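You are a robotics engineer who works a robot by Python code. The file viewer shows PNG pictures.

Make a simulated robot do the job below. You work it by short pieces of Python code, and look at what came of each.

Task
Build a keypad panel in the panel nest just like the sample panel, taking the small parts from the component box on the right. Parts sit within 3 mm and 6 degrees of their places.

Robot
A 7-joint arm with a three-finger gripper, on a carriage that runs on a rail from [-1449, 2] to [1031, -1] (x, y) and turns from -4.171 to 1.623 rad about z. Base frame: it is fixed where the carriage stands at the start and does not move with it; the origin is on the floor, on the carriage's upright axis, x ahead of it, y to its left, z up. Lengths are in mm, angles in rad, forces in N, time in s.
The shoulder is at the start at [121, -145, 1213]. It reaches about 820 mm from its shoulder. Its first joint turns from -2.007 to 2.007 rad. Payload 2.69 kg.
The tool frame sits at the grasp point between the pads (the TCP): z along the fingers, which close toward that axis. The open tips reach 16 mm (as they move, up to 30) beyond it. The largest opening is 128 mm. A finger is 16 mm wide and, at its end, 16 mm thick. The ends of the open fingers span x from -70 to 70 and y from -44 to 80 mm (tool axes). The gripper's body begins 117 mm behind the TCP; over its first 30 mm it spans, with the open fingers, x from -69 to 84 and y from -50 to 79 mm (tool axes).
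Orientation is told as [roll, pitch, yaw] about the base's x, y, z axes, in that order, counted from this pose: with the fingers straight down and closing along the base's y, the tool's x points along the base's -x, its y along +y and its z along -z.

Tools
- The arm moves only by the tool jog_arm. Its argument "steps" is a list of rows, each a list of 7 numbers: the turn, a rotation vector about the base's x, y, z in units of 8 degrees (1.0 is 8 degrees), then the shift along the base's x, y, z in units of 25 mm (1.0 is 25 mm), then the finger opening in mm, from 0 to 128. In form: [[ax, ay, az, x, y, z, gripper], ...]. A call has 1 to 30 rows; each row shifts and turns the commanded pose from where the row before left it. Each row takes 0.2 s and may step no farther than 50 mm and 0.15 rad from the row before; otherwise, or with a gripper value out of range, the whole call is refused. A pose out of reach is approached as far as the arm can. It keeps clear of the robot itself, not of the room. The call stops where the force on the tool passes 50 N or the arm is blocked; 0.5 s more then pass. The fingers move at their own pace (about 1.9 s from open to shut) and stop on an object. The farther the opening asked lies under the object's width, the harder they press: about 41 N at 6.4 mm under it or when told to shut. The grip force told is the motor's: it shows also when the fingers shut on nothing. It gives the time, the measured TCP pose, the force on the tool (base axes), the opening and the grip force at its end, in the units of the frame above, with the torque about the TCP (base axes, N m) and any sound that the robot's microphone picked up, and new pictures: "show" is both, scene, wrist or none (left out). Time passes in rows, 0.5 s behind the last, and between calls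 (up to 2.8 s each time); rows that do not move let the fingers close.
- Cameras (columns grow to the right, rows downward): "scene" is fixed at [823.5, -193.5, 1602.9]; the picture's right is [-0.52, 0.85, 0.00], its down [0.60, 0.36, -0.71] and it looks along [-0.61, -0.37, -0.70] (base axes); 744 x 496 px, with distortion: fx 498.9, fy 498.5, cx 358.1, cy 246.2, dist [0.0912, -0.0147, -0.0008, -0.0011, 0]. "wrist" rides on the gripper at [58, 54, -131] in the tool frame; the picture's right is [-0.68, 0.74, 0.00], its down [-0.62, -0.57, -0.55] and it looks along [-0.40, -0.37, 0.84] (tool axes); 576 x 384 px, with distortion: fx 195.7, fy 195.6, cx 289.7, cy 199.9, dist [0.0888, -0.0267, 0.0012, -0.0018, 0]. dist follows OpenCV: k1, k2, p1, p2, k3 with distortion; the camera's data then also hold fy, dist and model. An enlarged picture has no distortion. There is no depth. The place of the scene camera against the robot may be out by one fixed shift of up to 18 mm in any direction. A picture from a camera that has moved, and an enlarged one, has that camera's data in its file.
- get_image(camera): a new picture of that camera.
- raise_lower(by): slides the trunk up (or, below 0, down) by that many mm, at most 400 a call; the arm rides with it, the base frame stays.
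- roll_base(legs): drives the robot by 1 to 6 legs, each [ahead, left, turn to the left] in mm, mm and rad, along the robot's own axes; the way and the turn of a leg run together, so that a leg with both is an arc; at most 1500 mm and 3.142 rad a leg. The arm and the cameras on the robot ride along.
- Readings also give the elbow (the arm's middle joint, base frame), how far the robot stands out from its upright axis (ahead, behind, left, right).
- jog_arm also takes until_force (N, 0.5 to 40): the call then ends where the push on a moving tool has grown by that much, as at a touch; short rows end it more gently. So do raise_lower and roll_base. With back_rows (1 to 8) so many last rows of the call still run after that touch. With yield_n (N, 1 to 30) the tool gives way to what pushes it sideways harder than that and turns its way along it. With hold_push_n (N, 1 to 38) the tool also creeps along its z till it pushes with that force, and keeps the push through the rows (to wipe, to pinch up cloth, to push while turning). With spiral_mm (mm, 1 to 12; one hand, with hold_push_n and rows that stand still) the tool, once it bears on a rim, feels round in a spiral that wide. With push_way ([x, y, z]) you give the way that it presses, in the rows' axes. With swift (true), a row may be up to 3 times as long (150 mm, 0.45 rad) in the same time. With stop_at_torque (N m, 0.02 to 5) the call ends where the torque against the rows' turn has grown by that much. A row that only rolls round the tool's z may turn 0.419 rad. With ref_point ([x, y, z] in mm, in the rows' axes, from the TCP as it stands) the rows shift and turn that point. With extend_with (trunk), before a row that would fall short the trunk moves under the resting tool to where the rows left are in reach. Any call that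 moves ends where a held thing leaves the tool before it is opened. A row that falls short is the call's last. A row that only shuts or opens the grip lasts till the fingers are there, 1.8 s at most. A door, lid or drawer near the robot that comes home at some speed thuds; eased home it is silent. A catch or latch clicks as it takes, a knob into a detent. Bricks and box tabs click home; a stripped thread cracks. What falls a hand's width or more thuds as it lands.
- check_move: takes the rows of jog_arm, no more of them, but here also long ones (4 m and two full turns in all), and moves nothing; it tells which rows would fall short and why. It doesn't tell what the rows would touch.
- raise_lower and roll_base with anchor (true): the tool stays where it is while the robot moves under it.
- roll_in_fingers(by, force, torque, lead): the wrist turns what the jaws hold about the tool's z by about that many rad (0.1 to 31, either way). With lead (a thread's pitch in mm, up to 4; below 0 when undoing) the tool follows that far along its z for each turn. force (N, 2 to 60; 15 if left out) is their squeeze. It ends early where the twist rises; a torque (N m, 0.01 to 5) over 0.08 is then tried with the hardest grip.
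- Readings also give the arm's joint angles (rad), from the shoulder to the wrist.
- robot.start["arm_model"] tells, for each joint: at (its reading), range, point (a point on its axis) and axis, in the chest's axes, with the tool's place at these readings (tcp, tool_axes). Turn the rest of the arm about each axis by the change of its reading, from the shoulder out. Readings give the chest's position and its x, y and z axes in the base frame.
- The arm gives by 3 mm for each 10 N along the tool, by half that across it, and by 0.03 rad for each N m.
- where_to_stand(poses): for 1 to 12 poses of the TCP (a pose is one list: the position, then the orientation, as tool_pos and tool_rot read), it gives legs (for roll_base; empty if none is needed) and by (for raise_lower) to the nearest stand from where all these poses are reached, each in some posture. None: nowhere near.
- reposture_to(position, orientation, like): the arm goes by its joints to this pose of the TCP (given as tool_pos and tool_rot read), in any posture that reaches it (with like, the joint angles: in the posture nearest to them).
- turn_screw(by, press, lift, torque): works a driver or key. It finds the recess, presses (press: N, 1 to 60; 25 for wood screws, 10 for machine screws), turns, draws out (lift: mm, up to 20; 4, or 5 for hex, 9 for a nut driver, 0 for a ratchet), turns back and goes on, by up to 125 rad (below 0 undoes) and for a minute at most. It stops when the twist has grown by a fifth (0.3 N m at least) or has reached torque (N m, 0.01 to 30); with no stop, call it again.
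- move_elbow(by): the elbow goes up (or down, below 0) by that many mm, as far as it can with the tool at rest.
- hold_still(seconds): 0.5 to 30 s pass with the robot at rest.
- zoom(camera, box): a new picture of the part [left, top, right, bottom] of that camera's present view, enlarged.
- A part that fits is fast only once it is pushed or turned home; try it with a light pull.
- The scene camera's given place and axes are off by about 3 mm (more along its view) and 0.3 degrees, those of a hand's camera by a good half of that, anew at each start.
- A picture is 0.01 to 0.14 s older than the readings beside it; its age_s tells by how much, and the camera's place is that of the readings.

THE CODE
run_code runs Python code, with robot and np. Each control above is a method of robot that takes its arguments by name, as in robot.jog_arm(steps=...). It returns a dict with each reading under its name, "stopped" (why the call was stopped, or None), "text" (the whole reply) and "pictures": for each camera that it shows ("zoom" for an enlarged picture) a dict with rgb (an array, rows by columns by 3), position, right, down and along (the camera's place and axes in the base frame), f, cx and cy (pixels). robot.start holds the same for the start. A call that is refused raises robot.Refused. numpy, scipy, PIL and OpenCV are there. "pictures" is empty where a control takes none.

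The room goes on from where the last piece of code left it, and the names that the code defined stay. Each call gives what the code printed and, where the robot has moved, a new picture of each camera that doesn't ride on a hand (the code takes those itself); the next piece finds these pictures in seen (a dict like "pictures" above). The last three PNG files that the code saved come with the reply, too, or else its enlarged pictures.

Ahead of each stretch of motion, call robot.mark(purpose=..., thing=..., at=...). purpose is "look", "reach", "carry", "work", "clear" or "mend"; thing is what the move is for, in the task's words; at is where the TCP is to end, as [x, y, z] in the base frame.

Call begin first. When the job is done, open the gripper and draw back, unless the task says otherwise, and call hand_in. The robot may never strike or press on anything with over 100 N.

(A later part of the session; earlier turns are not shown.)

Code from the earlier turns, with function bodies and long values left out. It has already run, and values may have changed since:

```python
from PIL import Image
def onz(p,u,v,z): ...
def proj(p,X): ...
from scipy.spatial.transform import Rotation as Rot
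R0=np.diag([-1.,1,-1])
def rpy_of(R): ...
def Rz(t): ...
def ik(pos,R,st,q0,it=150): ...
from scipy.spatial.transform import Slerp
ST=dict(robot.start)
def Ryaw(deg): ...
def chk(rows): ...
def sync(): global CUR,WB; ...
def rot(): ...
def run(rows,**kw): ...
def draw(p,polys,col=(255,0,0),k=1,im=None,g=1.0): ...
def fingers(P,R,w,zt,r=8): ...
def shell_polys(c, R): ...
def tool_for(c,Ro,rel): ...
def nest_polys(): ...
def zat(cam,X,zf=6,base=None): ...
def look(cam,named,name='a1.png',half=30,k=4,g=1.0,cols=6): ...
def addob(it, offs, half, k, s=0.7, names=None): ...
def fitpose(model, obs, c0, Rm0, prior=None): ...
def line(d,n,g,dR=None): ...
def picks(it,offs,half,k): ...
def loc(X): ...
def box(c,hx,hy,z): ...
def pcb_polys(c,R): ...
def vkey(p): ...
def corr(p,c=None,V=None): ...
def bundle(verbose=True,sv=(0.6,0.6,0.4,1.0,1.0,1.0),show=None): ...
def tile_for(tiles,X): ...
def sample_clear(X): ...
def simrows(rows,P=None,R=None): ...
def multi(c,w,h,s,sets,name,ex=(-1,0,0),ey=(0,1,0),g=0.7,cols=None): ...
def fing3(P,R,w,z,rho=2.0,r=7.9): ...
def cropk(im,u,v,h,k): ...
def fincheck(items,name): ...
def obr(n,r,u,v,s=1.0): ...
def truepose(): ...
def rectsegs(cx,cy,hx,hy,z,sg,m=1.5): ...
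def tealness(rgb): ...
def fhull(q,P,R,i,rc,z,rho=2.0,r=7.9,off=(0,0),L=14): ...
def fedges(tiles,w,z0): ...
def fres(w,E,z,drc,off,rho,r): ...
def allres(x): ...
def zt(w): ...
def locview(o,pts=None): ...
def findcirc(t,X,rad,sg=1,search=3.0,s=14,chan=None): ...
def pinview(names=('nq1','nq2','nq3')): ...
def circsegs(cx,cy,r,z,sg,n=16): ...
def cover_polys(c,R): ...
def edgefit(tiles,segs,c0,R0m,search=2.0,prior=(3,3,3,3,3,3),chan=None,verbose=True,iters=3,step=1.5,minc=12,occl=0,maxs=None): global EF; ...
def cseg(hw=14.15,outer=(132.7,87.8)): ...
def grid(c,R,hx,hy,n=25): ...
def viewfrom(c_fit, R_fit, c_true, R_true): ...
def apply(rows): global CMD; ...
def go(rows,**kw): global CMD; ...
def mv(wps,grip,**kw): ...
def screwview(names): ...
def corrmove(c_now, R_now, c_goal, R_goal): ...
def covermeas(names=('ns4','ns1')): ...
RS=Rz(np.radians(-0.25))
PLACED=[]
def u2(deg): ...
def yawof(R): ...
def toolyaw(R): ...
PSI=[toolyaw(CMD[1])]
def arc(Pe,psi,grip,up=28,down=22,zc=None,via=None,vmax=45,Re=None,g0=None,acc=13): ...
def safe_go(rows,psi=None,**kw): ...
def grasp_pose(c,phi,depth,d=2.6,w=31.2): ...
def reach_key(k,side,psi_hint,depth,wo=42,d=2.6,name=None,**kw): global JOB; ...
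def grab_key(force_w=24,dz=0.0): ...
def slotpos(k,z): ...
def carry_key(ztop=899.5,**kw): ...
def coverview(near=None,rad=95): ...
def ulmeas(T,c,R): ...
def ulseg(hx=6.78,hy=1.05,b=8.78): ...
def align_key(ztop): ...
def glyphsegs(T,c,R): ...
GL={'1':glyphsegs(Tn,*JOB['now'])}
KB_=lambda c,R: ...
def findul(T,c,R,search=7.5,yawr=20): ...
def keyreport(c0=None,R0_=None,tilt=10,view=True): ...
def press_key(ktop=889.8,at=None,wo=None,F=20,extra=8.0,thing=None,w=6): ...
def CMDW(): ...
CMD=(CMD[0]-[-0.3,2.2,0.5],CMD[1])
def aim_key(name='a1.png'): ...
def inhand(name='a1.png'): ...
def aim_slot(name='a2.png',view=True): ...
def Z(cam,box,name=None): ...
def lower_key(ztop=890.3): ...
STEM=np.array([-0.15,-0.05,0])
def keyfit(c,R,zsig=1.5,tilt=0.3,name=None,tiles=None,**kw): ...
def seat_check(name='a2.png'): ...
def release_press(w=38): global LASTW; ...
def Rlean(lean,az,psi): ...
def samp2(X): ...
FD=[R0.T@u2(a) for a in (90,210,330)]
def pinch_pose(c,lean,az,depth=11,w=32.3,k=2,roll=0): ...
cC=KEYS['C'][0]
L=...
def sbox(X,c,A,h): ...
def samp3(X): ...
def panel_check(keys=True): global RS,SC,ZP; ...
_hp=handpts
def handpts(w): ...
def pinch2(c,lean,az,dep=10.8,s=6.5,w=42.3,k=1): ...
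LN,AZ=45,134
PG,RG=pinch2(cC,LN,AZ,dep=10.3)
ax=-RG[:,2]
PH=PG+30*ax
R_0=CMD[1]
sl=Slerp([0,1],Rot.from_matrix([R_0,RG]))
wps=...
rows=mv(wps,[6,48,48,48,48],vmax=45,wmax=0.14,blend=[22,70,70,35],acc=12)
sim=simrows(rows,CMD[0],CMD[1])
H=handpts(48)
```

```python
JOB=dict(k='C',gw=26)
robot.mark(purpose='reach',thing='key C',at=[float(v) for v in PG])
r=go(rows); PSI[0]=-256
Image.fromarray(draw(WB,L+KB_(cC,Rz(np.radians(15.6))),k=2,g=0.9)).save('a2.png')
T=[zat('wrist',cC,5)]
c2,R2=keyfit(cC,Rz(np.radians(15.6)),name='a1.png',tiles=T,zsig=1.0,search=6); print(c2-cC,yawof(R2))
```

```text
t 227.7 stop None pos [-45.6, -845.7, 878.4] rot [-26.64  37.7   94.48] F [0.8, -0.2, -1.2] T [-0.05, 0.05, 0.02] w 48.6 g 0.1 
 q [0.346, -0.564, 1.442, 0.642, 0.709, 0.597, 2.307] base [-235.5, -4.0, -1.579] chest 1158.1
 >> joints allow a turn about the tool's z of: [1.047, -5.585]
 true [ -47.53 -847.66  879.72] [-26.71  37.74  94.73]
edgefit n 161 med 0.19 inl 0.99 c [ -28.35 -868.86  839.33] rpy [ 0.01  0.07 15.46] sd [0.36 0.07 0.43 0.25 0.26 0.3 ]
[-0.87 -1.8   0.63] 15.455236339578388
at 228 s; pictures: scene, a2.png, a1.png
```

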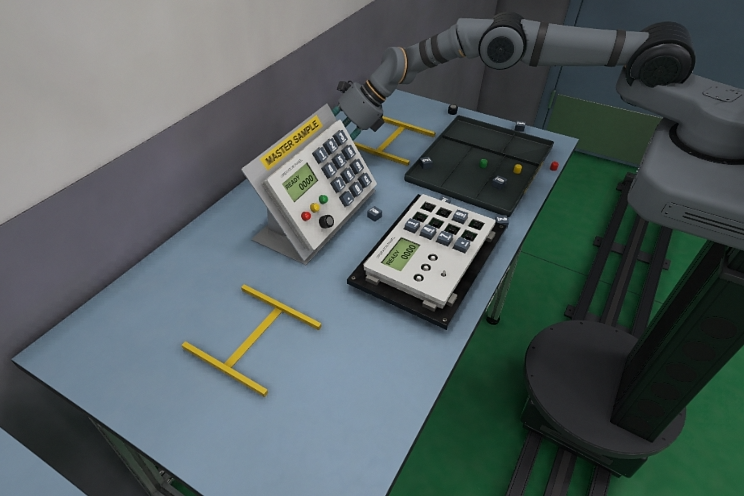

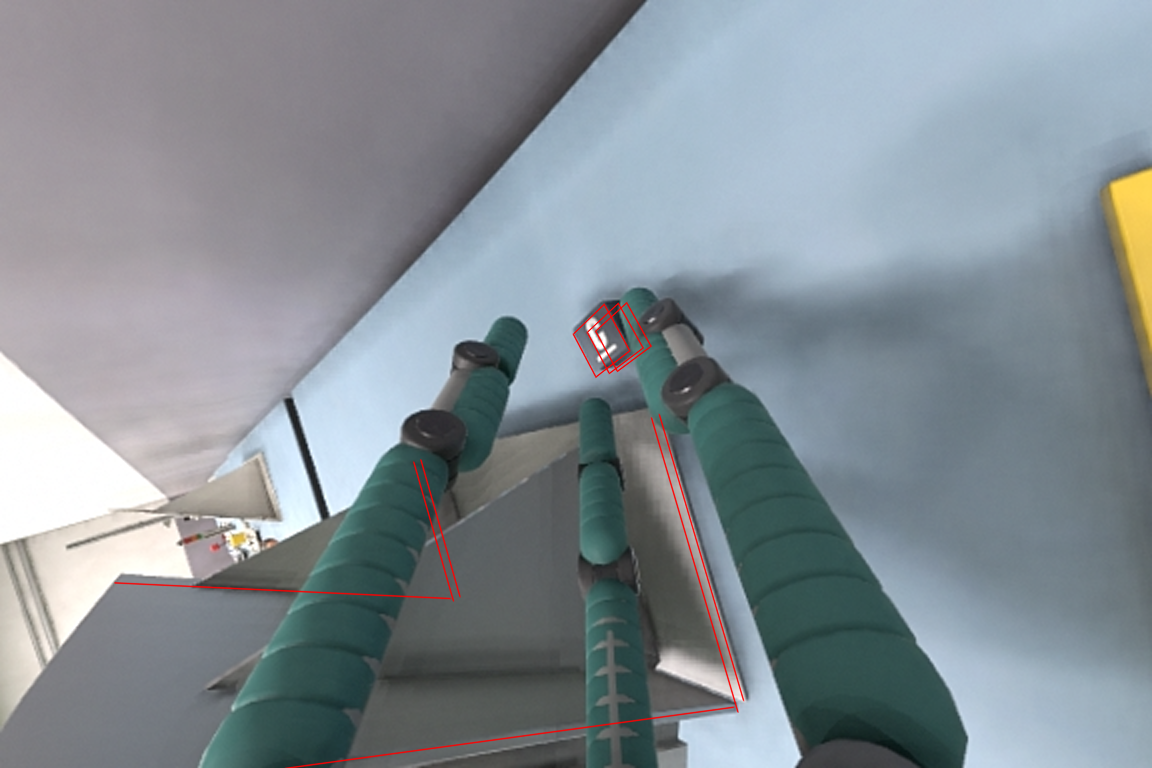

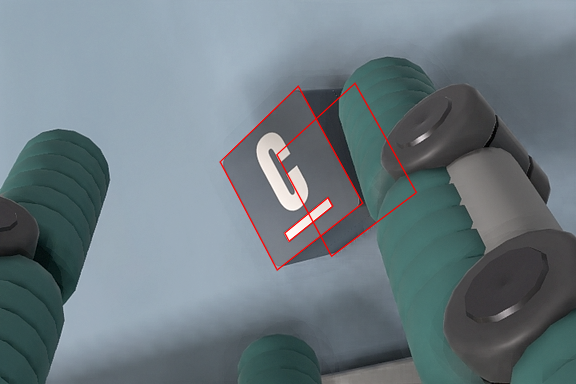

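```python
GL['C']=glyphsegs(T,c2,R2); cC2,RC2=c2.copy(),R2.copy()
PG2,_=pinch2(c2,LN,AZ,dep=10.0); P,R=truepose(); d=PG2-P; print(d,len(GL['C']))
Pe=CMD[0]+d
rows=mv([(Pe+16*ax,None),(Pe,None)],48,vmax=9,acc=6,blend=4)
r=safe_go(rows,until_force=5)
if r is not None:
    T=[zat('wrist',c2,5)]; c3,R3=keyfit(c2,R2,name='a1.png',tiles=T,zsig=1.0); P,R=truepose(); print('key moved',c3-c2,'left',pinch2(c3,LN,AZ,dep=10.0)[0]-P)
```

```text
[ 16.37 -18.29 -19.23] 184
t 229.4 stop None pos [-27.5, -865.7, 861.3] rot [-26.64  37.7   94.48] F [0.3, -0.3, 0.4] T [-0.02, -0.01, 0.0] w 48.6 g 0.1 
 q [0.056, -0.218, 1.571, 0.428, 0.609, 0.709, 2.33] base [-235.5, -4.0, -1.579] chest 1158.1
 >> joints allow a turn about the tool's z of: [0.698, -5.411]
 true [ -30.02 -866.51  860.13] [-26.59  37.69  94.74]
edgefit n 137 med 0.22 inl 1.0 c [ -28.35 -869.91  838.09] rpy [ 0.17  0.31 15.34] sd [0.31 0.03 0.39 0.29 0.42 0.28]
key moved [-0.01 -1.05 -1.24] left [-1.14 -0.49 -0.88]
at 229 s; pictures: scene, a1.png
```

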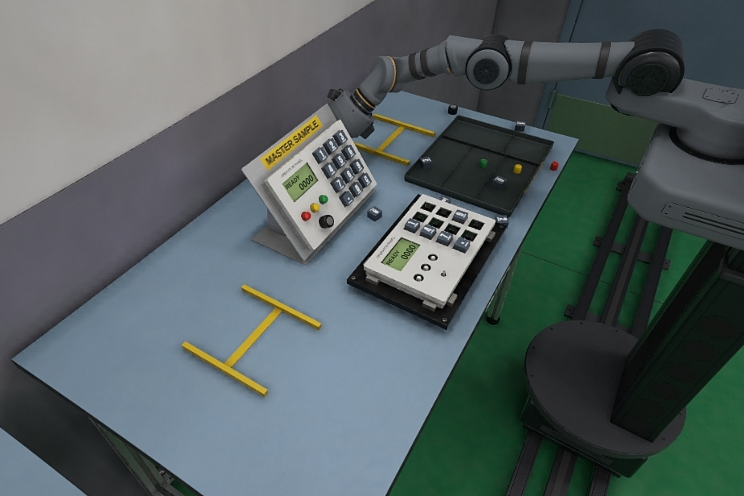

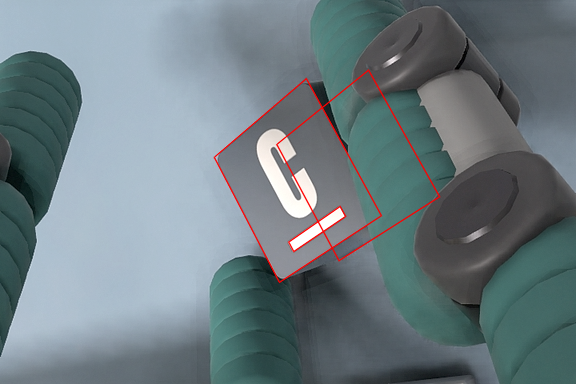

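```python
r=go(line([-1.0,-0.5,-0.8],1,48)+[[0]*6+[26]])
T=[zat('wrist',c3,5)]
Image.fromarray(draw(T[0],KB_(c3,R3),k=2,g=0.8)).save('a1.png')
```

```text
t 231.1 stop None pos [-30.1, -867.3, 860.0] rot [-26.7   37.82  94.71] F [0.2, 0.3, -0.6] T [-0.01, 0.05, -0.03] w 32.1 g 23.9 
 q [0.045, -0.202, 1.578, 0.417, 0.604, 0.716, 2.328] base [-235.5, -4.0, -1.579] chest 1158.1
 >> joints allow a turn about the tool's z of: [0.698, -5.411]
 true [ -30.61 -868.09  861.04] [-26.71  37.83  94.7 ]
at 231 s; pictures: scene, a1.png
```

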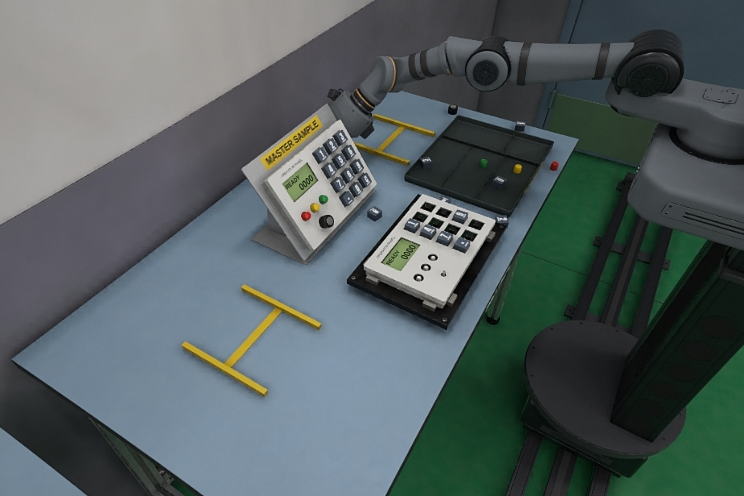

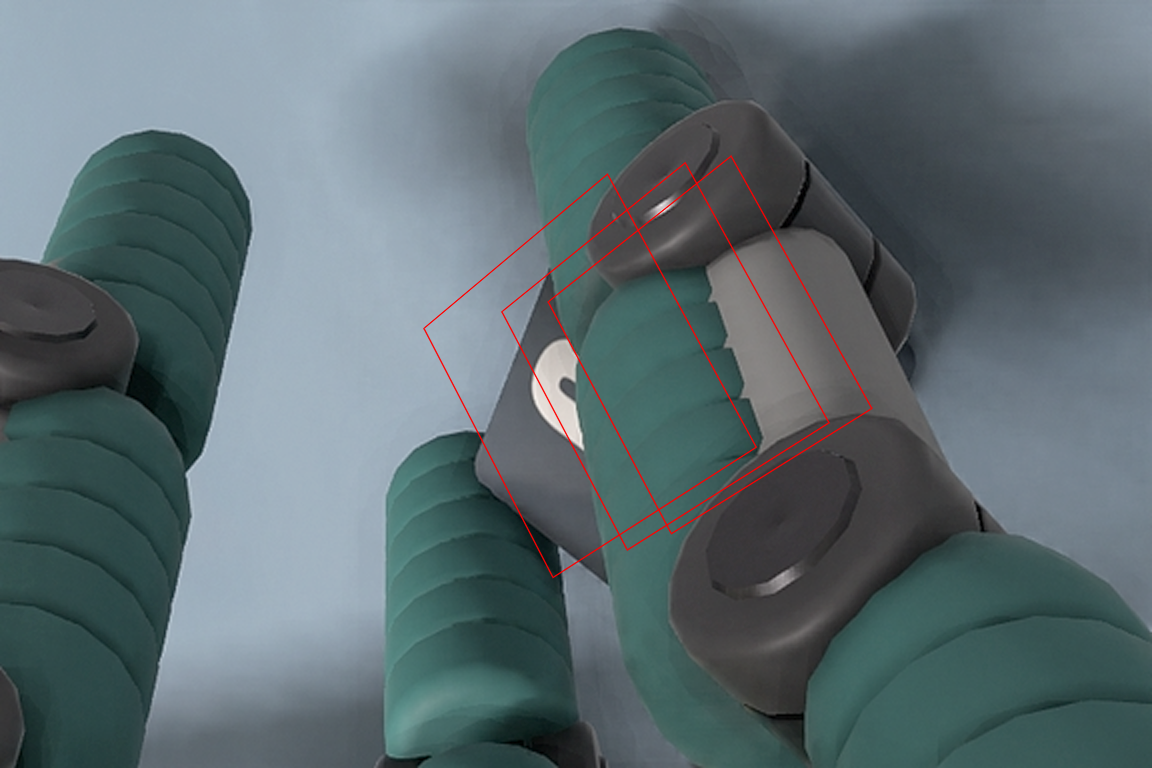

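```python
q=corr(T[0]); pts=[onz(q,u/2,v/2,838.7) for u,v in [(473,470),(550,270),(608,584)]]; print(pts)
A_,B_,C_=[np.array(p).ravel() for p in pts]
print(np.degrees(np.arctan2(*(A_-B_)[[1,0]])),np.degrees(np.arctan2(*(C_-A_)[[1,0]])))
yw=np.degrees(np.arctan2(*(A_-B_)[[1,0]])); Rk=Rz(np.radians(yw)); ck=A_-Rk@np.array([12.87,-12.87,0])
c4,R4=edgefit(T,GL['C']+rectsegs(0,0,12.87,12.87,0,0,m=2.5),ck,Rk,search=1.2,prior=(3,3,1,4,4,10),iters=3,minc=5,step=0.6)
P,R=truepose()
for k in range(3): print(k,'finger end in key frame',R4.T@(P+R@(FD[k]*(32.1/2+8)+[0,0,zt(32.1)])-c4))
Image.fromarray(draw(T[0],KB_(c4,R4),k=2,g=0.8)).save('a1.png')
```

```text
[array([ -14.28, -865.15,  838.7 ]), array([ -29.28, -879.78,  838.7 ]), array([ -25.89, -852.49,  838.7 ])]
44.29791780554827 132.52855893908585
edgefit n 84 med 0.24 inl 0.89 c [ -33.55 -865.4   840.49] rpy [ 2.82 -3.03 45.41] sd [0.92 0.13 1.18 1.2  1.62 1.24]
0 finger end in key frame [-21.38 -16.03  -6.7 ]
1 finger end in key frame [  0.13 -40.75  19.03]
2 finger end in key frame [ 20.21 -17.15  -8.81]
at 231 s; pictures: a1.png
```

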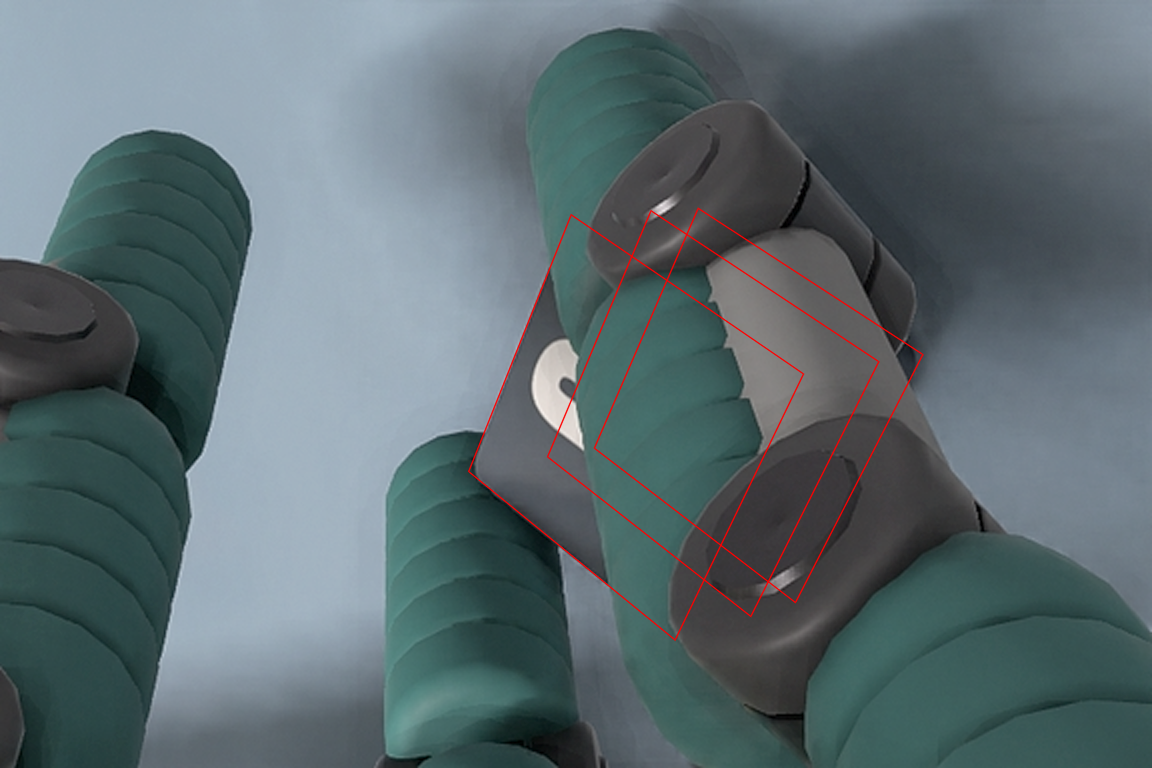

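```python
ck=np.array([ck[0],ck[1],838.7]); Pt,_=pinch2(ck,LN,AZ,dep=10.0,s=4.5,w=32.3); d=Pt-P; print(ck,d)
robot.mark(purpose='mend',thing='key C: grip its middle',at=[float(v) for v in Pt])
r=go([[0]*6+[39]]+line(d,2,39)+line([0,0,0],1,39),until_force=5)
T=[zat('wrist',ck,5)]; c3,R3=keyfit(ck,Rk,name='a1.png',tiles=T,zsig=1.0); P,R=truepose(); print('key',c3-ck,yawof(R3),'left',pinch2(c3,LN,AZ,dep=10.0,s=4.5,w=32.3)[0]-P)
```

```text
[ -32.48 -864.92  838.7 ] [-7.16  8.65 -3.14]
t 232.5 stop None pos [-35.7, -859.5, 856.7] rot [-26.7   37.82  94.71] F [0.9, 0.5, 0.9] T [0.02, 0.03, 0.0] w 38.5 g 0.0 
 q [0.176, -0.361, 1.545, 0.508, 0.675, 0.646, 2.3] base [-235.4, -4.0, -1.579] chest 1158.1
 >> joints allow a turn about the tool's z of: [0.873, -5.411]
 true [ -36.12 -859.91  857.63] [-26.85  37.75  94.51]
edgefit n 80 med 0.28 inl 0.99 c [ -32.41 -864.37  839.23] rpy [-0.01 -0.05 45.26] sd [0.5  0.23 0.57 0.3  0.3  0.49]
key [0.07 0.55 0.53] 45.26001308840645 left [-1.58  1.03  0.8 ]
at 232 s; pictures: scene, a1.png
```

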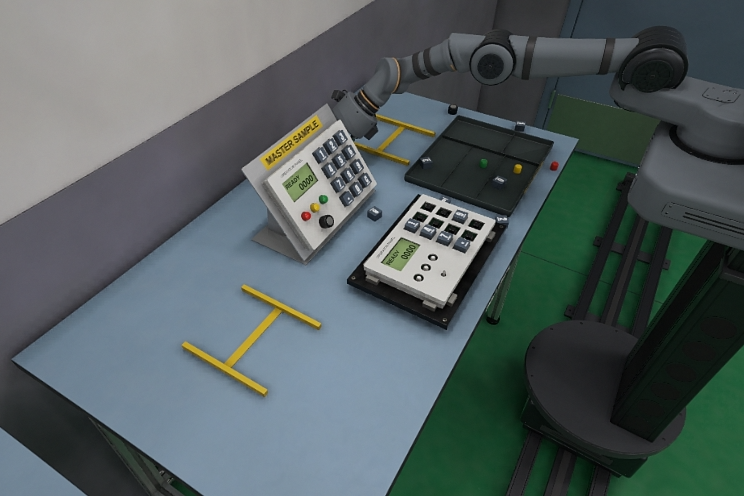

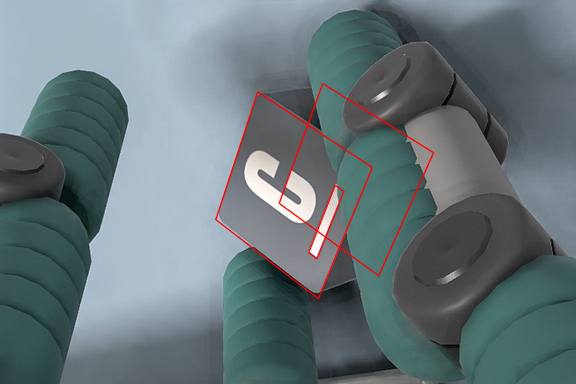

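```python
JOB['gw']=25.5
r=go([[0]*6+[25.5]])
T=[zat('wrist',c3,5)]; c4,R4=keyfit(c3,R3,tiles=T,zsig=1.0)
c4,R4=edgefit(T,GL['C']+rectsegs(0,0,12.87,12.87,0,0,m=2.5),c4,R4,search=0.7,prior=(3,3,1,2,2,10),iters=3,minc=5,step=0.6)
P,R=truepose(); JOB['rel']=(R.T@(c4-P),R.T@R4)
for k in range(3): print(k,'finger end in key frame',R4.T@(P+R@(FD[k]*(32.1/2+8)+[0,0,zt(32.1)])-c4))
Image.fromarray(draw(T[0],KB_(c4,R4),k=2,g=0.8)).save('a1.png')
Pt,Rt=tool_for(slotpos('C',900),RS,JOB['rel']); print(Pt,np.degrees(rpy_of(Rt)),-Rt[:,2])
```

```text
t 233.6 stop None pos [-37.3, -858.4, 856.0] rot [-26.76  37.7   94.54] F [0.1, 0.0, 0.2] T [0.0, 0.0, -0.02] w 32.0 g 39.4 
 q [0.185, -0.374, 1.541, 0.515, 0.679, 0.641, 2.299] base [-235.5, -4.0, -1.579] chest 1158.1
 >> mean force: [-0.17, -0.1, -0.01] | joints allow a turn about the tool's z of: [0.873, -5.411]
 true [ -37.73 -859.04  857.03] [-26.63  37.83  94.77]
underline hidden: glyph search
edgefit n 206 med 0.19 inl 0.99 c [ -32.5  -864.13  839.12] rpy [-0.04  0.18 46.13] sd [0.39 0.04 0.45 0.34 0.33 0.38]
edgefit n 216 med 0.21 inl 0.98 c [ -32.57 -864.12  839.21] rpy [-0.05  0.52 45.95] sd [0.46 0.04 0.53 0.41 0.51 0.4 ]
0 finger end in key frame [-21.05  -4.24 -11.52]
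1 finger end in key frame [ -1.31 -30.41  14.18]
2 finger end in key frame [ 20.58  -5.62 -11.14]
[  11.72 -393.47  917.82] [-27.09  37.44  48.34] [0.02 0.71 0.71]
at 234 s; pictures: scene, a1.png
```

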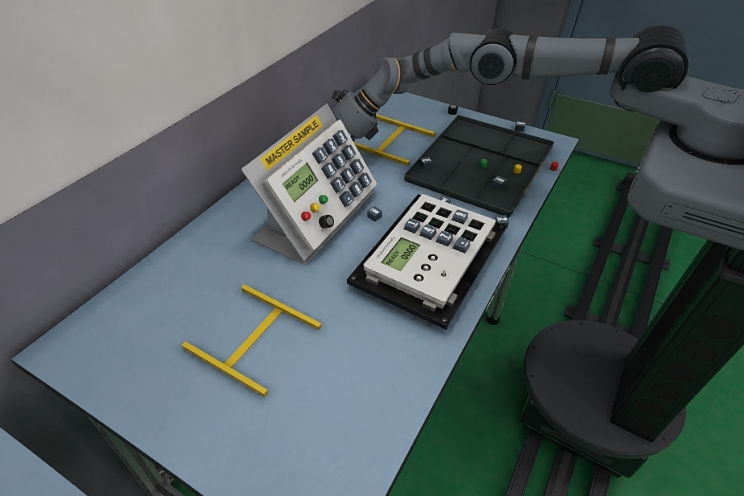

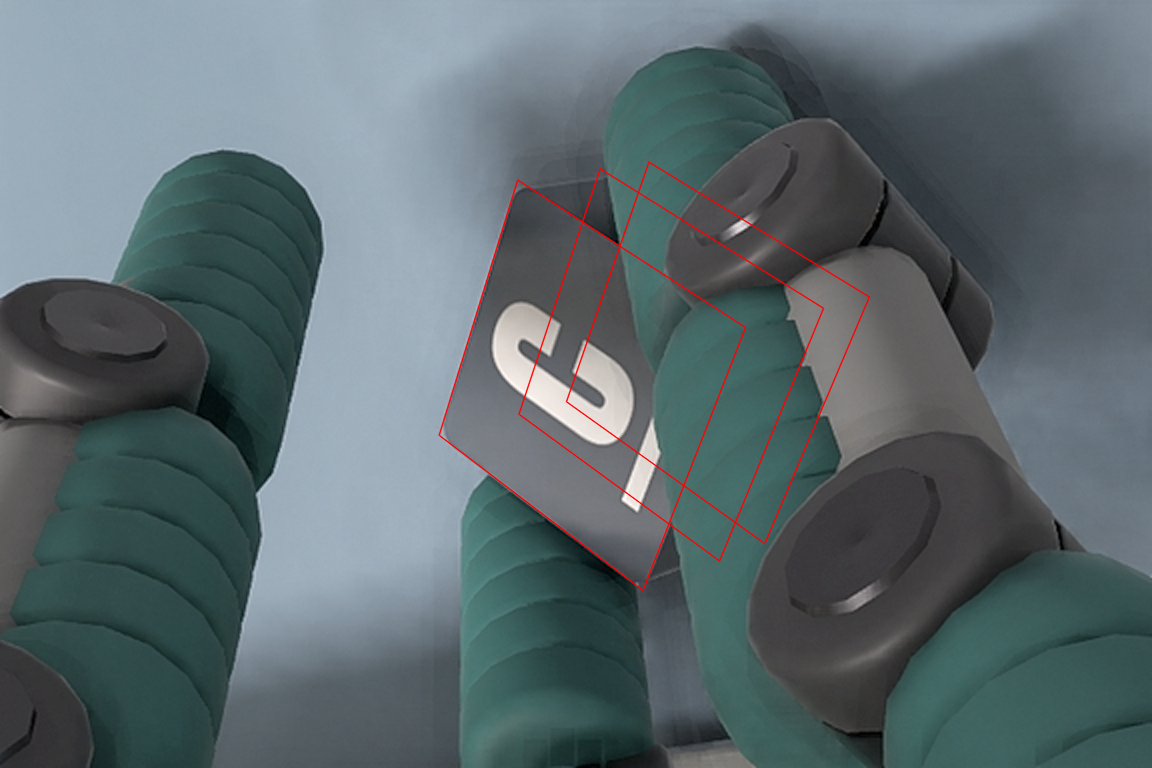

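```python
P0=CMD[0]; Pt,Rt=tool_for(slotpos('C',901),RS,JOB['rel'])
wps=[(P0+[-7,4,14],None),(P0+100*ax+[-12,0,0],None),(np.array([-135,-730,945.]),Rlean(45,128,-235)),(np.array([-125,-620,960.]),Rlean(44,116,-150)),(np.array([-70,-510,965.]),Rlean(44,104,-55)),(Pt+[-10,-14,42],Rlean(45,91,45)),(Pt+[0,0,20],Rt),(Pt,Rt)]
rows=mv(wps,25.5,vmax=45,wmax=0.275,blend=[10,50,60,60,60,20,12],acc=11)
sim=simrows(rows,CMD[0],CMD[1]); H=np.vstack([handpts(32),JOB['rel'][0]+np.array([[a,b,c] for a in (-13,13) for b in (-13,13) for c in (0,-18)])@JOB['rel'][1].T])
print(len(rows),[ (round(samp3(P+H@R.T).min()),round((P+H@R.T)[:,2].min())) for P,R in sim])
print([round(np.linalg.norm(r_[:3])*np.radians(8),2) for r_ in rows])
r=chk(rows)
```

```text
28 [(16, 828), (19, 842), (35, 861), (42, 883), (50, 897), (53, 903), (58, 905), (66, 907), (77, 910), (86, 915), (96, 920), (100, 922), (105, 920), (111, 919), (118, 919), (125, 921), (135, 923), (143, 927), (152, 927), (164, 924), (177, 921), (192, 919), (207, 919), (218, 921), (227, 917), (231, 904), (229, 888), (228, 883)]
[np.float64(0.0), np.float64(0.0), np.float64(0.0), np.float64(0.0), np.float64(0.17), np.float64(0.21), np.float64(0.27), np.float64(0.27), np.float64(0.27), np.float64(0.27), np.float64(0.27), np.float64(0.27), np.float64(0.27), np.float64(0.27), np.float64(0.27), np.float64(0.27), np.float64(0.27), np.float64(0.27), np.float64(0.27), np.float64(0.27), np.float64(0.27), np.float64(0.27), np.float64(0.27), np.float64(0.27), np.float64(0.23), np.float64(0.17), np.float64(0.01), np.float64(0.0)]
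28 rows: every row is in reach
at 234 s; pictures: scene
```

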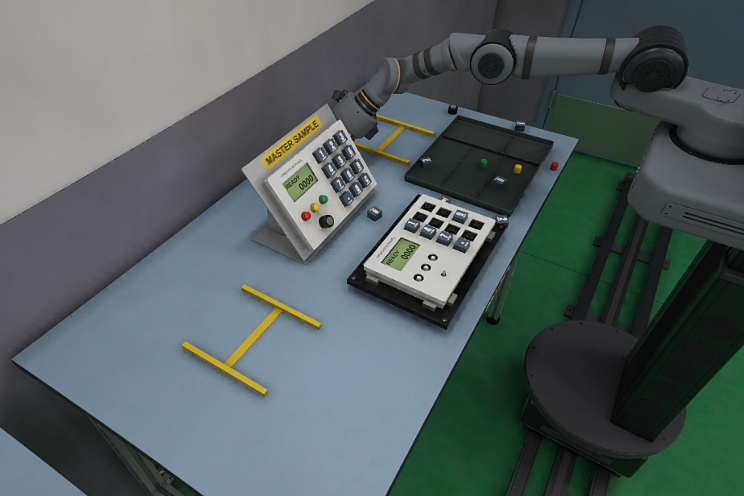

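```python
robot.mark(purpose='carry',thing='key C to its switch',at=[float(v) for v in Pt-[0,0,8]])
r=go(rows,swift=True)
if not r['stopped']:
    PSI[0]=58; aim_slot()
```

```text
t 239.6 stop None pos [13.2, -394.3, 918.0] rot [-27.27  37.53  47.84] F [-0.2, -0.5, 0.0] T [-0.02, -0.01, -0.02] w 32.0 g 38.7 
 q [0.108, -1.756, 0.744, 2.321, 1.995, -0.932, -2.463] base [-235.5, -4.0, -1.579] chest 1156.3
 >> joints allow a turn about the tool's z of: [5.934, -0.698]
 true [   9.91 -395.24  917.79] [-27.32  37.56  47.97]
edgefit n 194 med 0.15 inl 1.0 c [ 108.2  -458.57  876.53] rpy [-0.02  0.04 -0.07] sd [0.15 0.19 0.17 0.08 0.07 0.08]
view [ 1.61  0.87  0.61  0.32 -0.65 -2.36]
underline hidden: glyph search
edgefit n 202 med 0.18 inl 0.99 c [  11.36 -401.77  900.7 ] rpy [-0.19 -0.15 -0.63] sd [0.15 0.18 0.26 0.24 0.27 0.36]
wrist only {'n': 195, 'med': 0.19967757901265465, 'inl': 0.9948717948717949, 'sd': array([0.32, 0.37, 0.55, 0.5 , 0.53, 0.45])}
slip in hand [-0.17  0.11  0.2 ] 0.0
KEY base off stem [ -0.29  -0.97 882.83] rpy [-0.1  -0.19 -0.56] cmd-true [0.31 1.04 0.4 ]
at 240 s; pictures: scene, a1.png, a2.png
```

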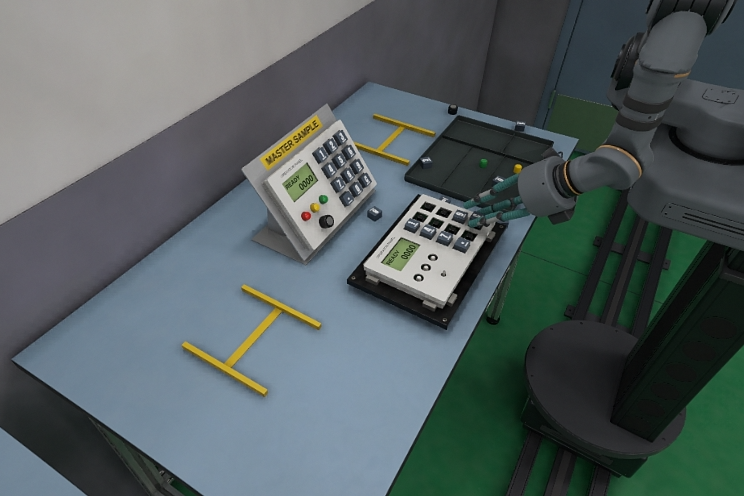

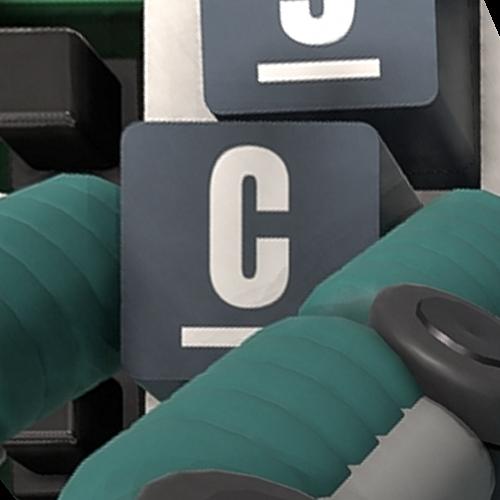

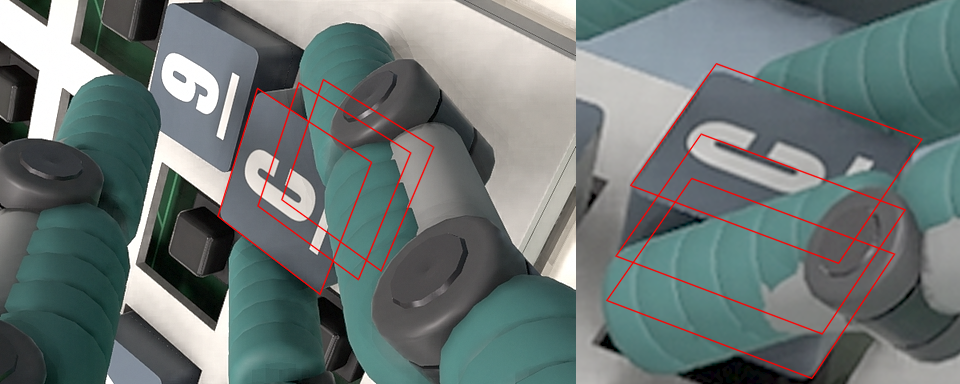

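```python
def aim_slot(name='a2.png',view=True):
    ok=coverview() if view else 1; P,R=truepose(); c=P+R@JOB['rel'][0]; Rk=R@JOB['rel'][1]; k=JOB['k']
    Tw=[zat('wrist',c,5)]; zz=zat('scene',c)
    c2,R2=keyfit(c,Rk,zsig=0.3,tilt=0.3,tiles=Tw)
    S=GL[k]+rectsegs(0,0,12.87,12.87,0,0,m=2.5)
    c1,R1=edgefit(Tw,S,c2,R2,search=0.6,prior=(3,3,1,3,3,10),iters=2,minc=5,step=0.8,verbose=False); n1=EF['n']
    c2,R2=edgefit(Tw+[zz],S,c1,R1,search=1.0,prior=(3,3,2,4,4,10),iters=3,minc=8,step=0.8)
    print('scene edges',EF['n']-n1,'shift by scene',c2-c1)
    if EF['n']-n1<50 or EF['inl']<0.9: c2,R2=c1,R1; print('wrist only')
    print('slip in hand',c2-c,round(yawof(R2)-yawof(Rk),1))
    JOB['rel']=(R.T@(c2-P),R.T@R2); JOB['now']=(c2,R2); JOB['off']=(c2-18*R2[:,2]-slotpos(k,0)-STEM)
    a=draw(Tw[0],KB_(c2,R2),g=0.8); u,v=proj(corr(zz),c2-[0,0,5])[0]; b=cropk(draw(zz,KB_(c2,R2),k=3,g=0.6),u,v,64,3)[:384,:384]
    o=np.zeros((384,960,3),np.uint8); o[:,:576]=a; o[:b.shape[0],576:576+b.shape[1]]=b; Image.fromarray(o).save(name)
    print('KEY base off stem',JOB['off'],'rpy',np.degrees(Rot.from_matrix(R2).as_euler('xyz')),'cmd-true',CMD[0]-P); return ok>0.7
STEM=np.array([-0.25,0.05,0])
aim_slot(view=False)
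if np.abs(JOB['off'][:2]).max()<2:
    r=lower_key(ztop=893.0); aim_slot()
```

```text
underline hidden: glyph search
edgefit n 201 med 0.19 inl 0.99 c [  11.3  -401.69  900.82] rpy [-0.08 -0.19 -0.52] sd [0.14 0.17 0.25 0.24 0.26 0.36]
edgefit n 349 med 0.13 inl 1.0 c [  11.45 -401.85  900.58] rpy [-0.32 -0.18 -0.71] sd [0.04 0.04 0.05 0.31 0.48 0.37]
scene edges 154 shift by scene [ 0.19 -0.2  -0.32]
slip in hand [ 0.16 -0.16 -0.25] -0.1
KEY base off stem [ -0.03  -1.31 882.58] rpy [-0.32 -0.18 -0.71] cmd-true [0.31 1.04 0.4 ]
t 240.9 stop None pos [13.3, -391.7, 912.2] rot [-27.44  37.59  48.41] F [0.8, -0.7, 2.6] T [-0.05, 0.05, 0.04] w 32.0 g 39.0 
 q [0.115, -1.772, 0.766, 2.321, 1.97, -0.93, -2.431] base [-235.5, -4.0, -1.579] chest 1156.3
 >> joints allow a turn about the tool's z of: [5.934, -0.873]
 true [  10.6  -391.42  913.15] [-27.42  37.54  48.45]
edgefit n 206 med 0.18 inl 1.0 c [ 109.36 -456.36  877.72] rpy [-0.14  0.03  0.02] sd [0.15 0.18 0.16 0.07 0.06 0.08]
view [ 0.71 -1.37 -0.26  2.48 -0.5  -3.96]
underline hidden: glyph search
edgefit n 205 med 0.2 inl 0.99 c [  11.18 -400.13  894.86] rpy [-0.2  -0.19 -0.21] sd [0.15 0.17 0.25 0.24 0.26 0.35]
edgefit n 361 med 0.21 inl 0.99 c [  11.15 -400.14  894.89] rpy [-0.18  0.07 -0.24] sd [0.04 0.04 0.05 0.3  0.45 0.36]
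scene edges 165 shift by scene [ 0.04 -0.08 -0.09]
slip in hand [-0.02 -0.01  0.02] 0.0
KEY base off stem [ -0.41   0.45 876.89] rpy [-0.18  0.07 -0.24] cmd-true [ 0.7   0.66 -1.48]
at 241 s; pictures: scene, a1.png, a2.png
```

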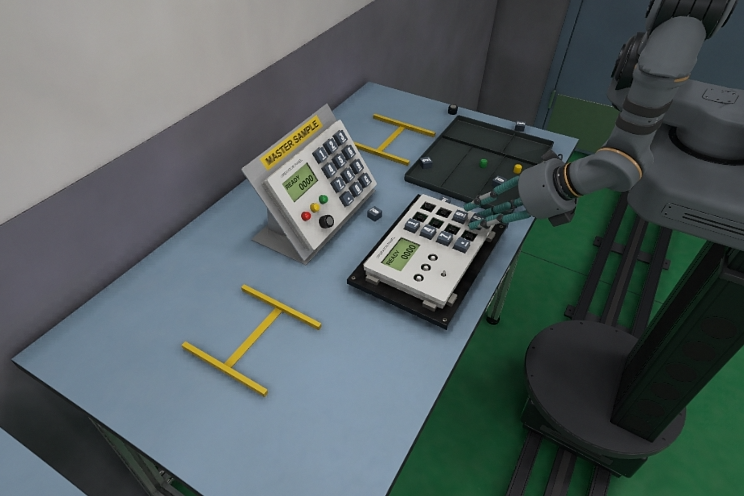

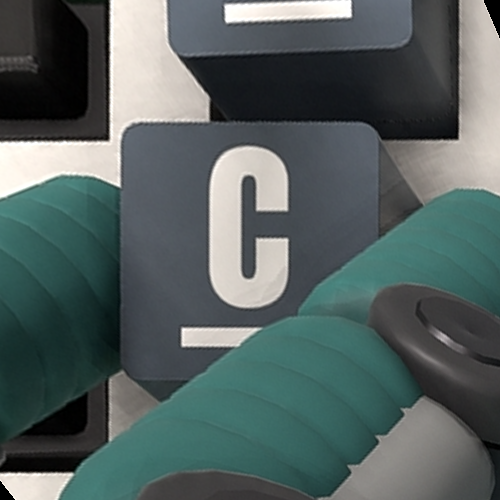

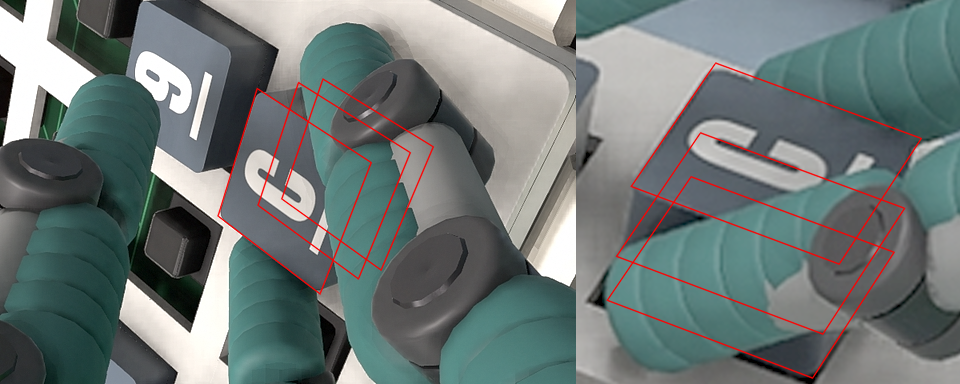

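```python
robot.mark(purpose='clear',thing='key C',at=[float(v) for v in truepose()[0]])
r=go([[0]*6+[37.5]]); LASTW=[37.5]
d=seat_check()
```

```text
t 241.6 stop None pos [12.8, -391.7, 912.2] rot [-27.56  37.76  47.84] F [-1.0, -1.8, 3.7] T [-0.06, -0.02, 0.04] w 38.0 g 0.1 
 q [0.108, -1.766, 0.768, 2.318, 1.983, -0.932, -2.433] base [-235.5, -4.0, -1.579] chest 1156.3
 >> mean force: [0.49, 0.14, 2.98] | joints allow a turn about the tool's z of: [5.934, -0.873]
 true [  10.73 -392.01  912.74] [-27.53  37.75  47.92]
edgefit n 197 med 0.16 inl 0.99 c [ 109.91 -457.6   877.84] rpy [-0.11  0.03 -0.11] sd [0.15 0.19 0.16 0.07 0.06 0.07]
view [-0.15 -0.43 -0.44  2.   -0.5  -1.75]
underline hidden: glyph search
edgefit n 228 med 0.14 inl 1.0 c [  11.2  -398.68  894.1 ] rpy [-3.15  1.16 -0.11] sd [0.34 0.39 0.59 0.5  0.52 0.38]
edgefit n 392 med 0.19 inl 0.99 c [  11.19 -398.67  894.12] rpy [-3.29  1.49 -0.38] sd [0.04 0.04 0.05 0.28 0.43 0.35]
key off slot [ -0.6    2.03 894.12] yaw -0.4
at 242 s; pictures: scene, a1.png, a2.png
```

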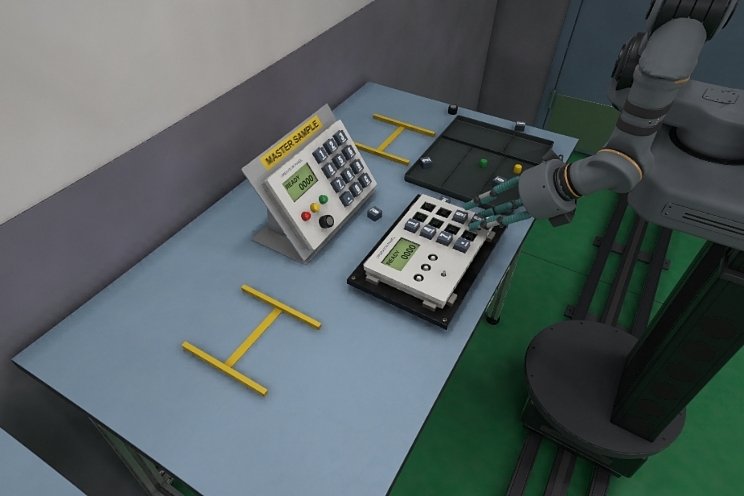

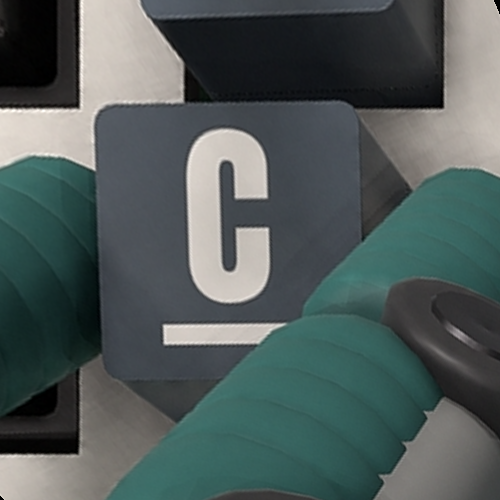

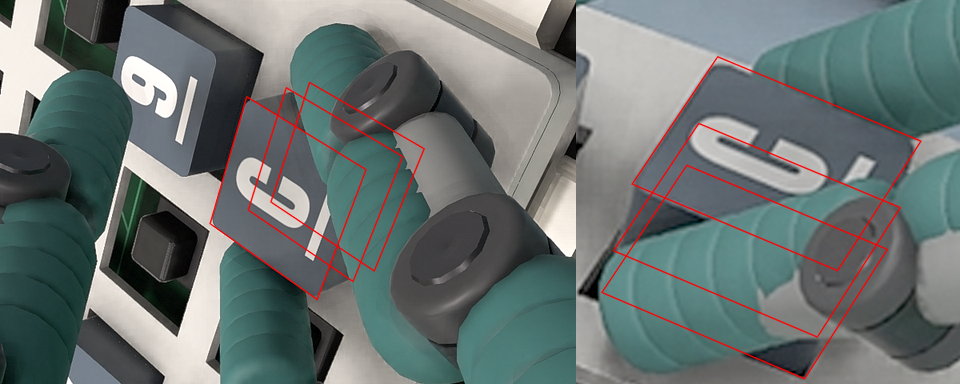

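```python
P,R=truepose(); c_,R_=np.r_[slotpos('C',0)[:2],0]+d,Rot.from_euler('xyz',[-3.3,1.4,-0.3],degrees=True).as_matrix()
robot.mark(purpose='mend',thing='key C onto its stem',at=[float(v) for v in P])
r=go(line([0,0.5,4.8],2,37.5)+line([0,0,0],1,37.5)+[[0]*6+[26.5]]); JOB['gw']=26.5
coverview(); P,R=truepose(); JOB['rel']=(R.T@(c_-P),R.T@R_)
aim_slot(view=False)
```

```text
t 243.5 stop None pos [11.4, -390.9, 915.9] rot [-27.39  37.47  47.9 ] F [-0.2, -0.5, 0.5] T [0.01, 0.01, -0.03] w 32.1 g 24.6 
 q [0.099, -1.759, 0.749, 2.328, 1.991, -0.93, -2.445] base [-235.5, -4.0, -1.579] chest 1156.3
 >> mean force: [0.05, 0.05, -0.04] | joints allow a turn about the tool's z of: [5.934, -0.698]
 true [  10.15 -392.59  916.44] [-27.36  37.51  47.97]
edgefit n 203 med 0.14 inl 1.0 c [ 109.16 -458.63  877.15] rpy [-0.08  0.08 -0.11] sd [0.15 0.19 0.16 0.07 0.06 0.08]
view [ 0.46  0.67  0.01  1.31 -1.34 -1.66]
underline hidden: glyph search
edgefit n 129 med 0.18 inl 0.95 c [   8.37 -398.1   894.08] rpy [0.83 1.45 0.33] sd [0.18 0.23 0.3  0.73 0.28 0.52]
edgefit n 212 med 0.17 inl 0.98 c [  10.52 -400.84  890.17] rpy [ 0.96 -0.8   0.12] sd [0.07 0.07 0.11 0.64 0.57 0.44]
scene edges 78 shift by scene [ 0.79 -1.02 -1.42]
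slip in hand [-0.67 -2.18 -3.95] 0.4
KEY base off stem [ -0.76   0.1  872.17] rpy [ 0.96 -0.8   0.12] cmd-true [ 1.13  0.23 -0.4 ]
at 244 s; pictures: scene, a1.png, a2.png
```

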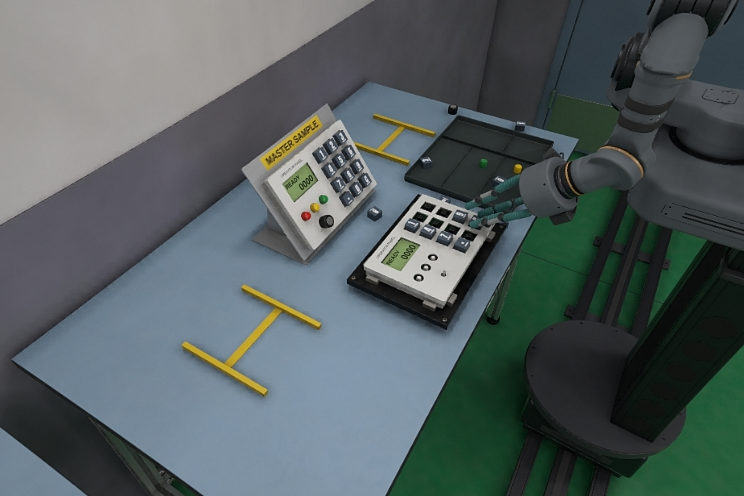

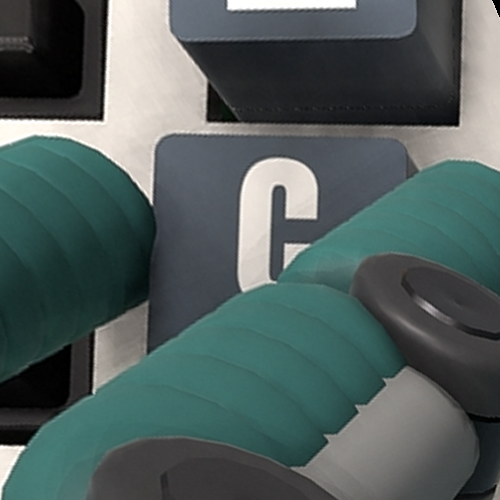

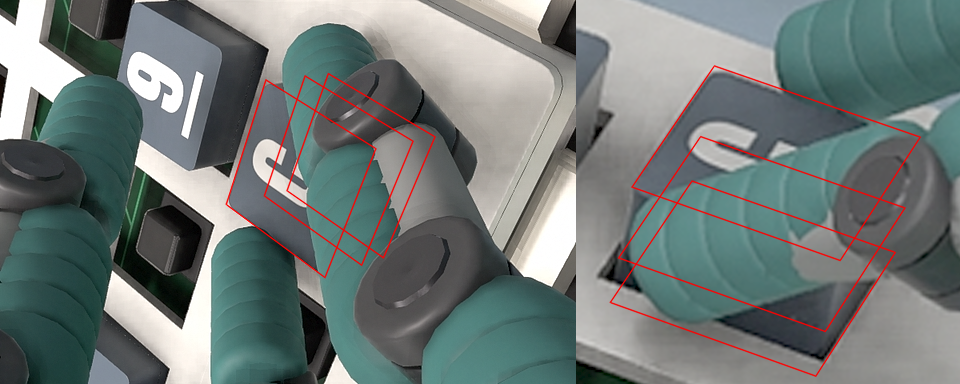

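```python
P,R=truepose(); at=slotpos('C',0)+STEM; off=CMD[0]-P
for ps in (58,30,0):
    Pu=np.r_[at[:2],889.7+zt(6)+6]+off
    rows=mv([(CMD[0]+[0,3,10],None),(Pu+[0,0,4],Ryaw(ps)),(Pu,None)],[38,6,6],vmax=30,wmax=0.147,blend=5,acc=14)
    chk(rows)
for ps in (58,0):
    print(ik(Pu,Ryaw(ps),(-235.5,-1.579,1156),ST['joint angles']))
```

```text
8 rows: would fall short: row 5, 6, 7 (row 5: joint 4, 7 at its end (1 is at the shoulder); short by 2.0 mm and 0.122 rad; another posture of the arm reaches the last pose; with extend_with the robot looks for a place from which the rows are in reach)
9 rows: would fall short: row 6, 7, 8 (row 6: joint 4, 7 at its end (1 is at the shoulder); short by 2.0 mm and 0.14 rad; another posture of the arm reaches the last pose; with extend_with the robot looks for a place from which the rows are in reach)
11 rows: would fall short: row 8, 9, 10 (row 8: joint 4, 7 at its end (1 is at the shoulder); short by 2.0 mm and 0.14 rad; another posture of the arm reaches the last pose; with extend_with the robot looks for a place from which the rows are in reach)
(array([-0.84,  0.32,  0.42,  2.33, -0.11,  0.45, -2.18]), np.float64(0.0005764712006711857), np.float64(3.2818393333303157e-06))
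(array([-0.47, -0.35,  0.42,  2.56,  2.28, -0.08, -3.  ]), np.float64(24.02890325971976), np.float64(0.131005645786261))
at 244 s; pictures: scene
```

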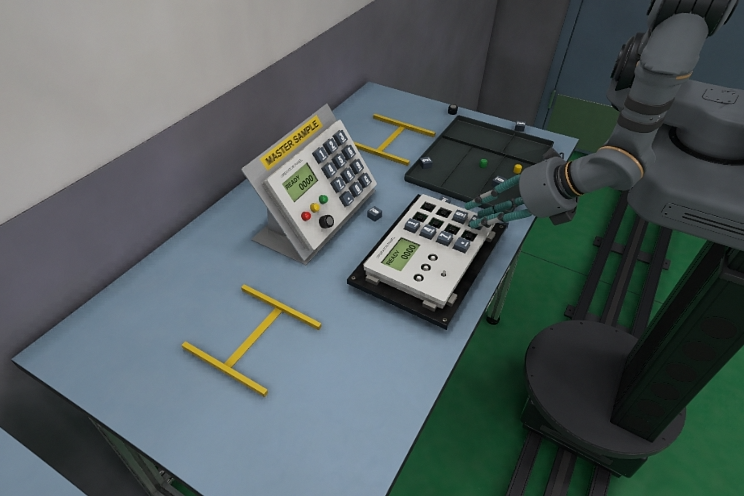

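```python
P,R=truepose(); at=slotpos('C',889.7)+STEM; wc=3
tip=R@(-FD[1]*(wc/2+8)/2+[0,0,zt(wc)])+[0,4.0,-6.2]
Pc=at-tip; d=Pc-P; print(d)
robot.mark(purpose='work',thing='press key C home',at=[float(v) for v in Pc-[0,0,1.3]])
rows=[[0]*6+[38]]+line([0,0,11.5],2,38)+line([d[0],d[1],0],4,wc)
dn=11.5-d[2]+1.3+6.5
rows+=line([0,0,-dn],int(np.ceil(dn/4)),wc)
r=safe_go(rows,until_force=24)
```

```text
[1.28 2.55 1.4 ]
t 247.6 stop None pos [12.9, -388.7, 913.9] rot [-27.44  38.04  48.3 ] F [-1.4, -1.5, 16.9] T [-0.21, 0.04, 0.0] w 2.2 g 23.8 
 q [0.079, -1.751, 0.759, 2.332, 1.991, -0.935, -2.431] base [-235.5, -4.0, -1.579] chest 1156.5
 >> joints allow a turn about the tool's z of: [5.934, -0.873] | heard: snap
 true [  12.52 -388.82  915.1 ] [-27.41  38.    48.32]
at 248 s; pictures: scene
```

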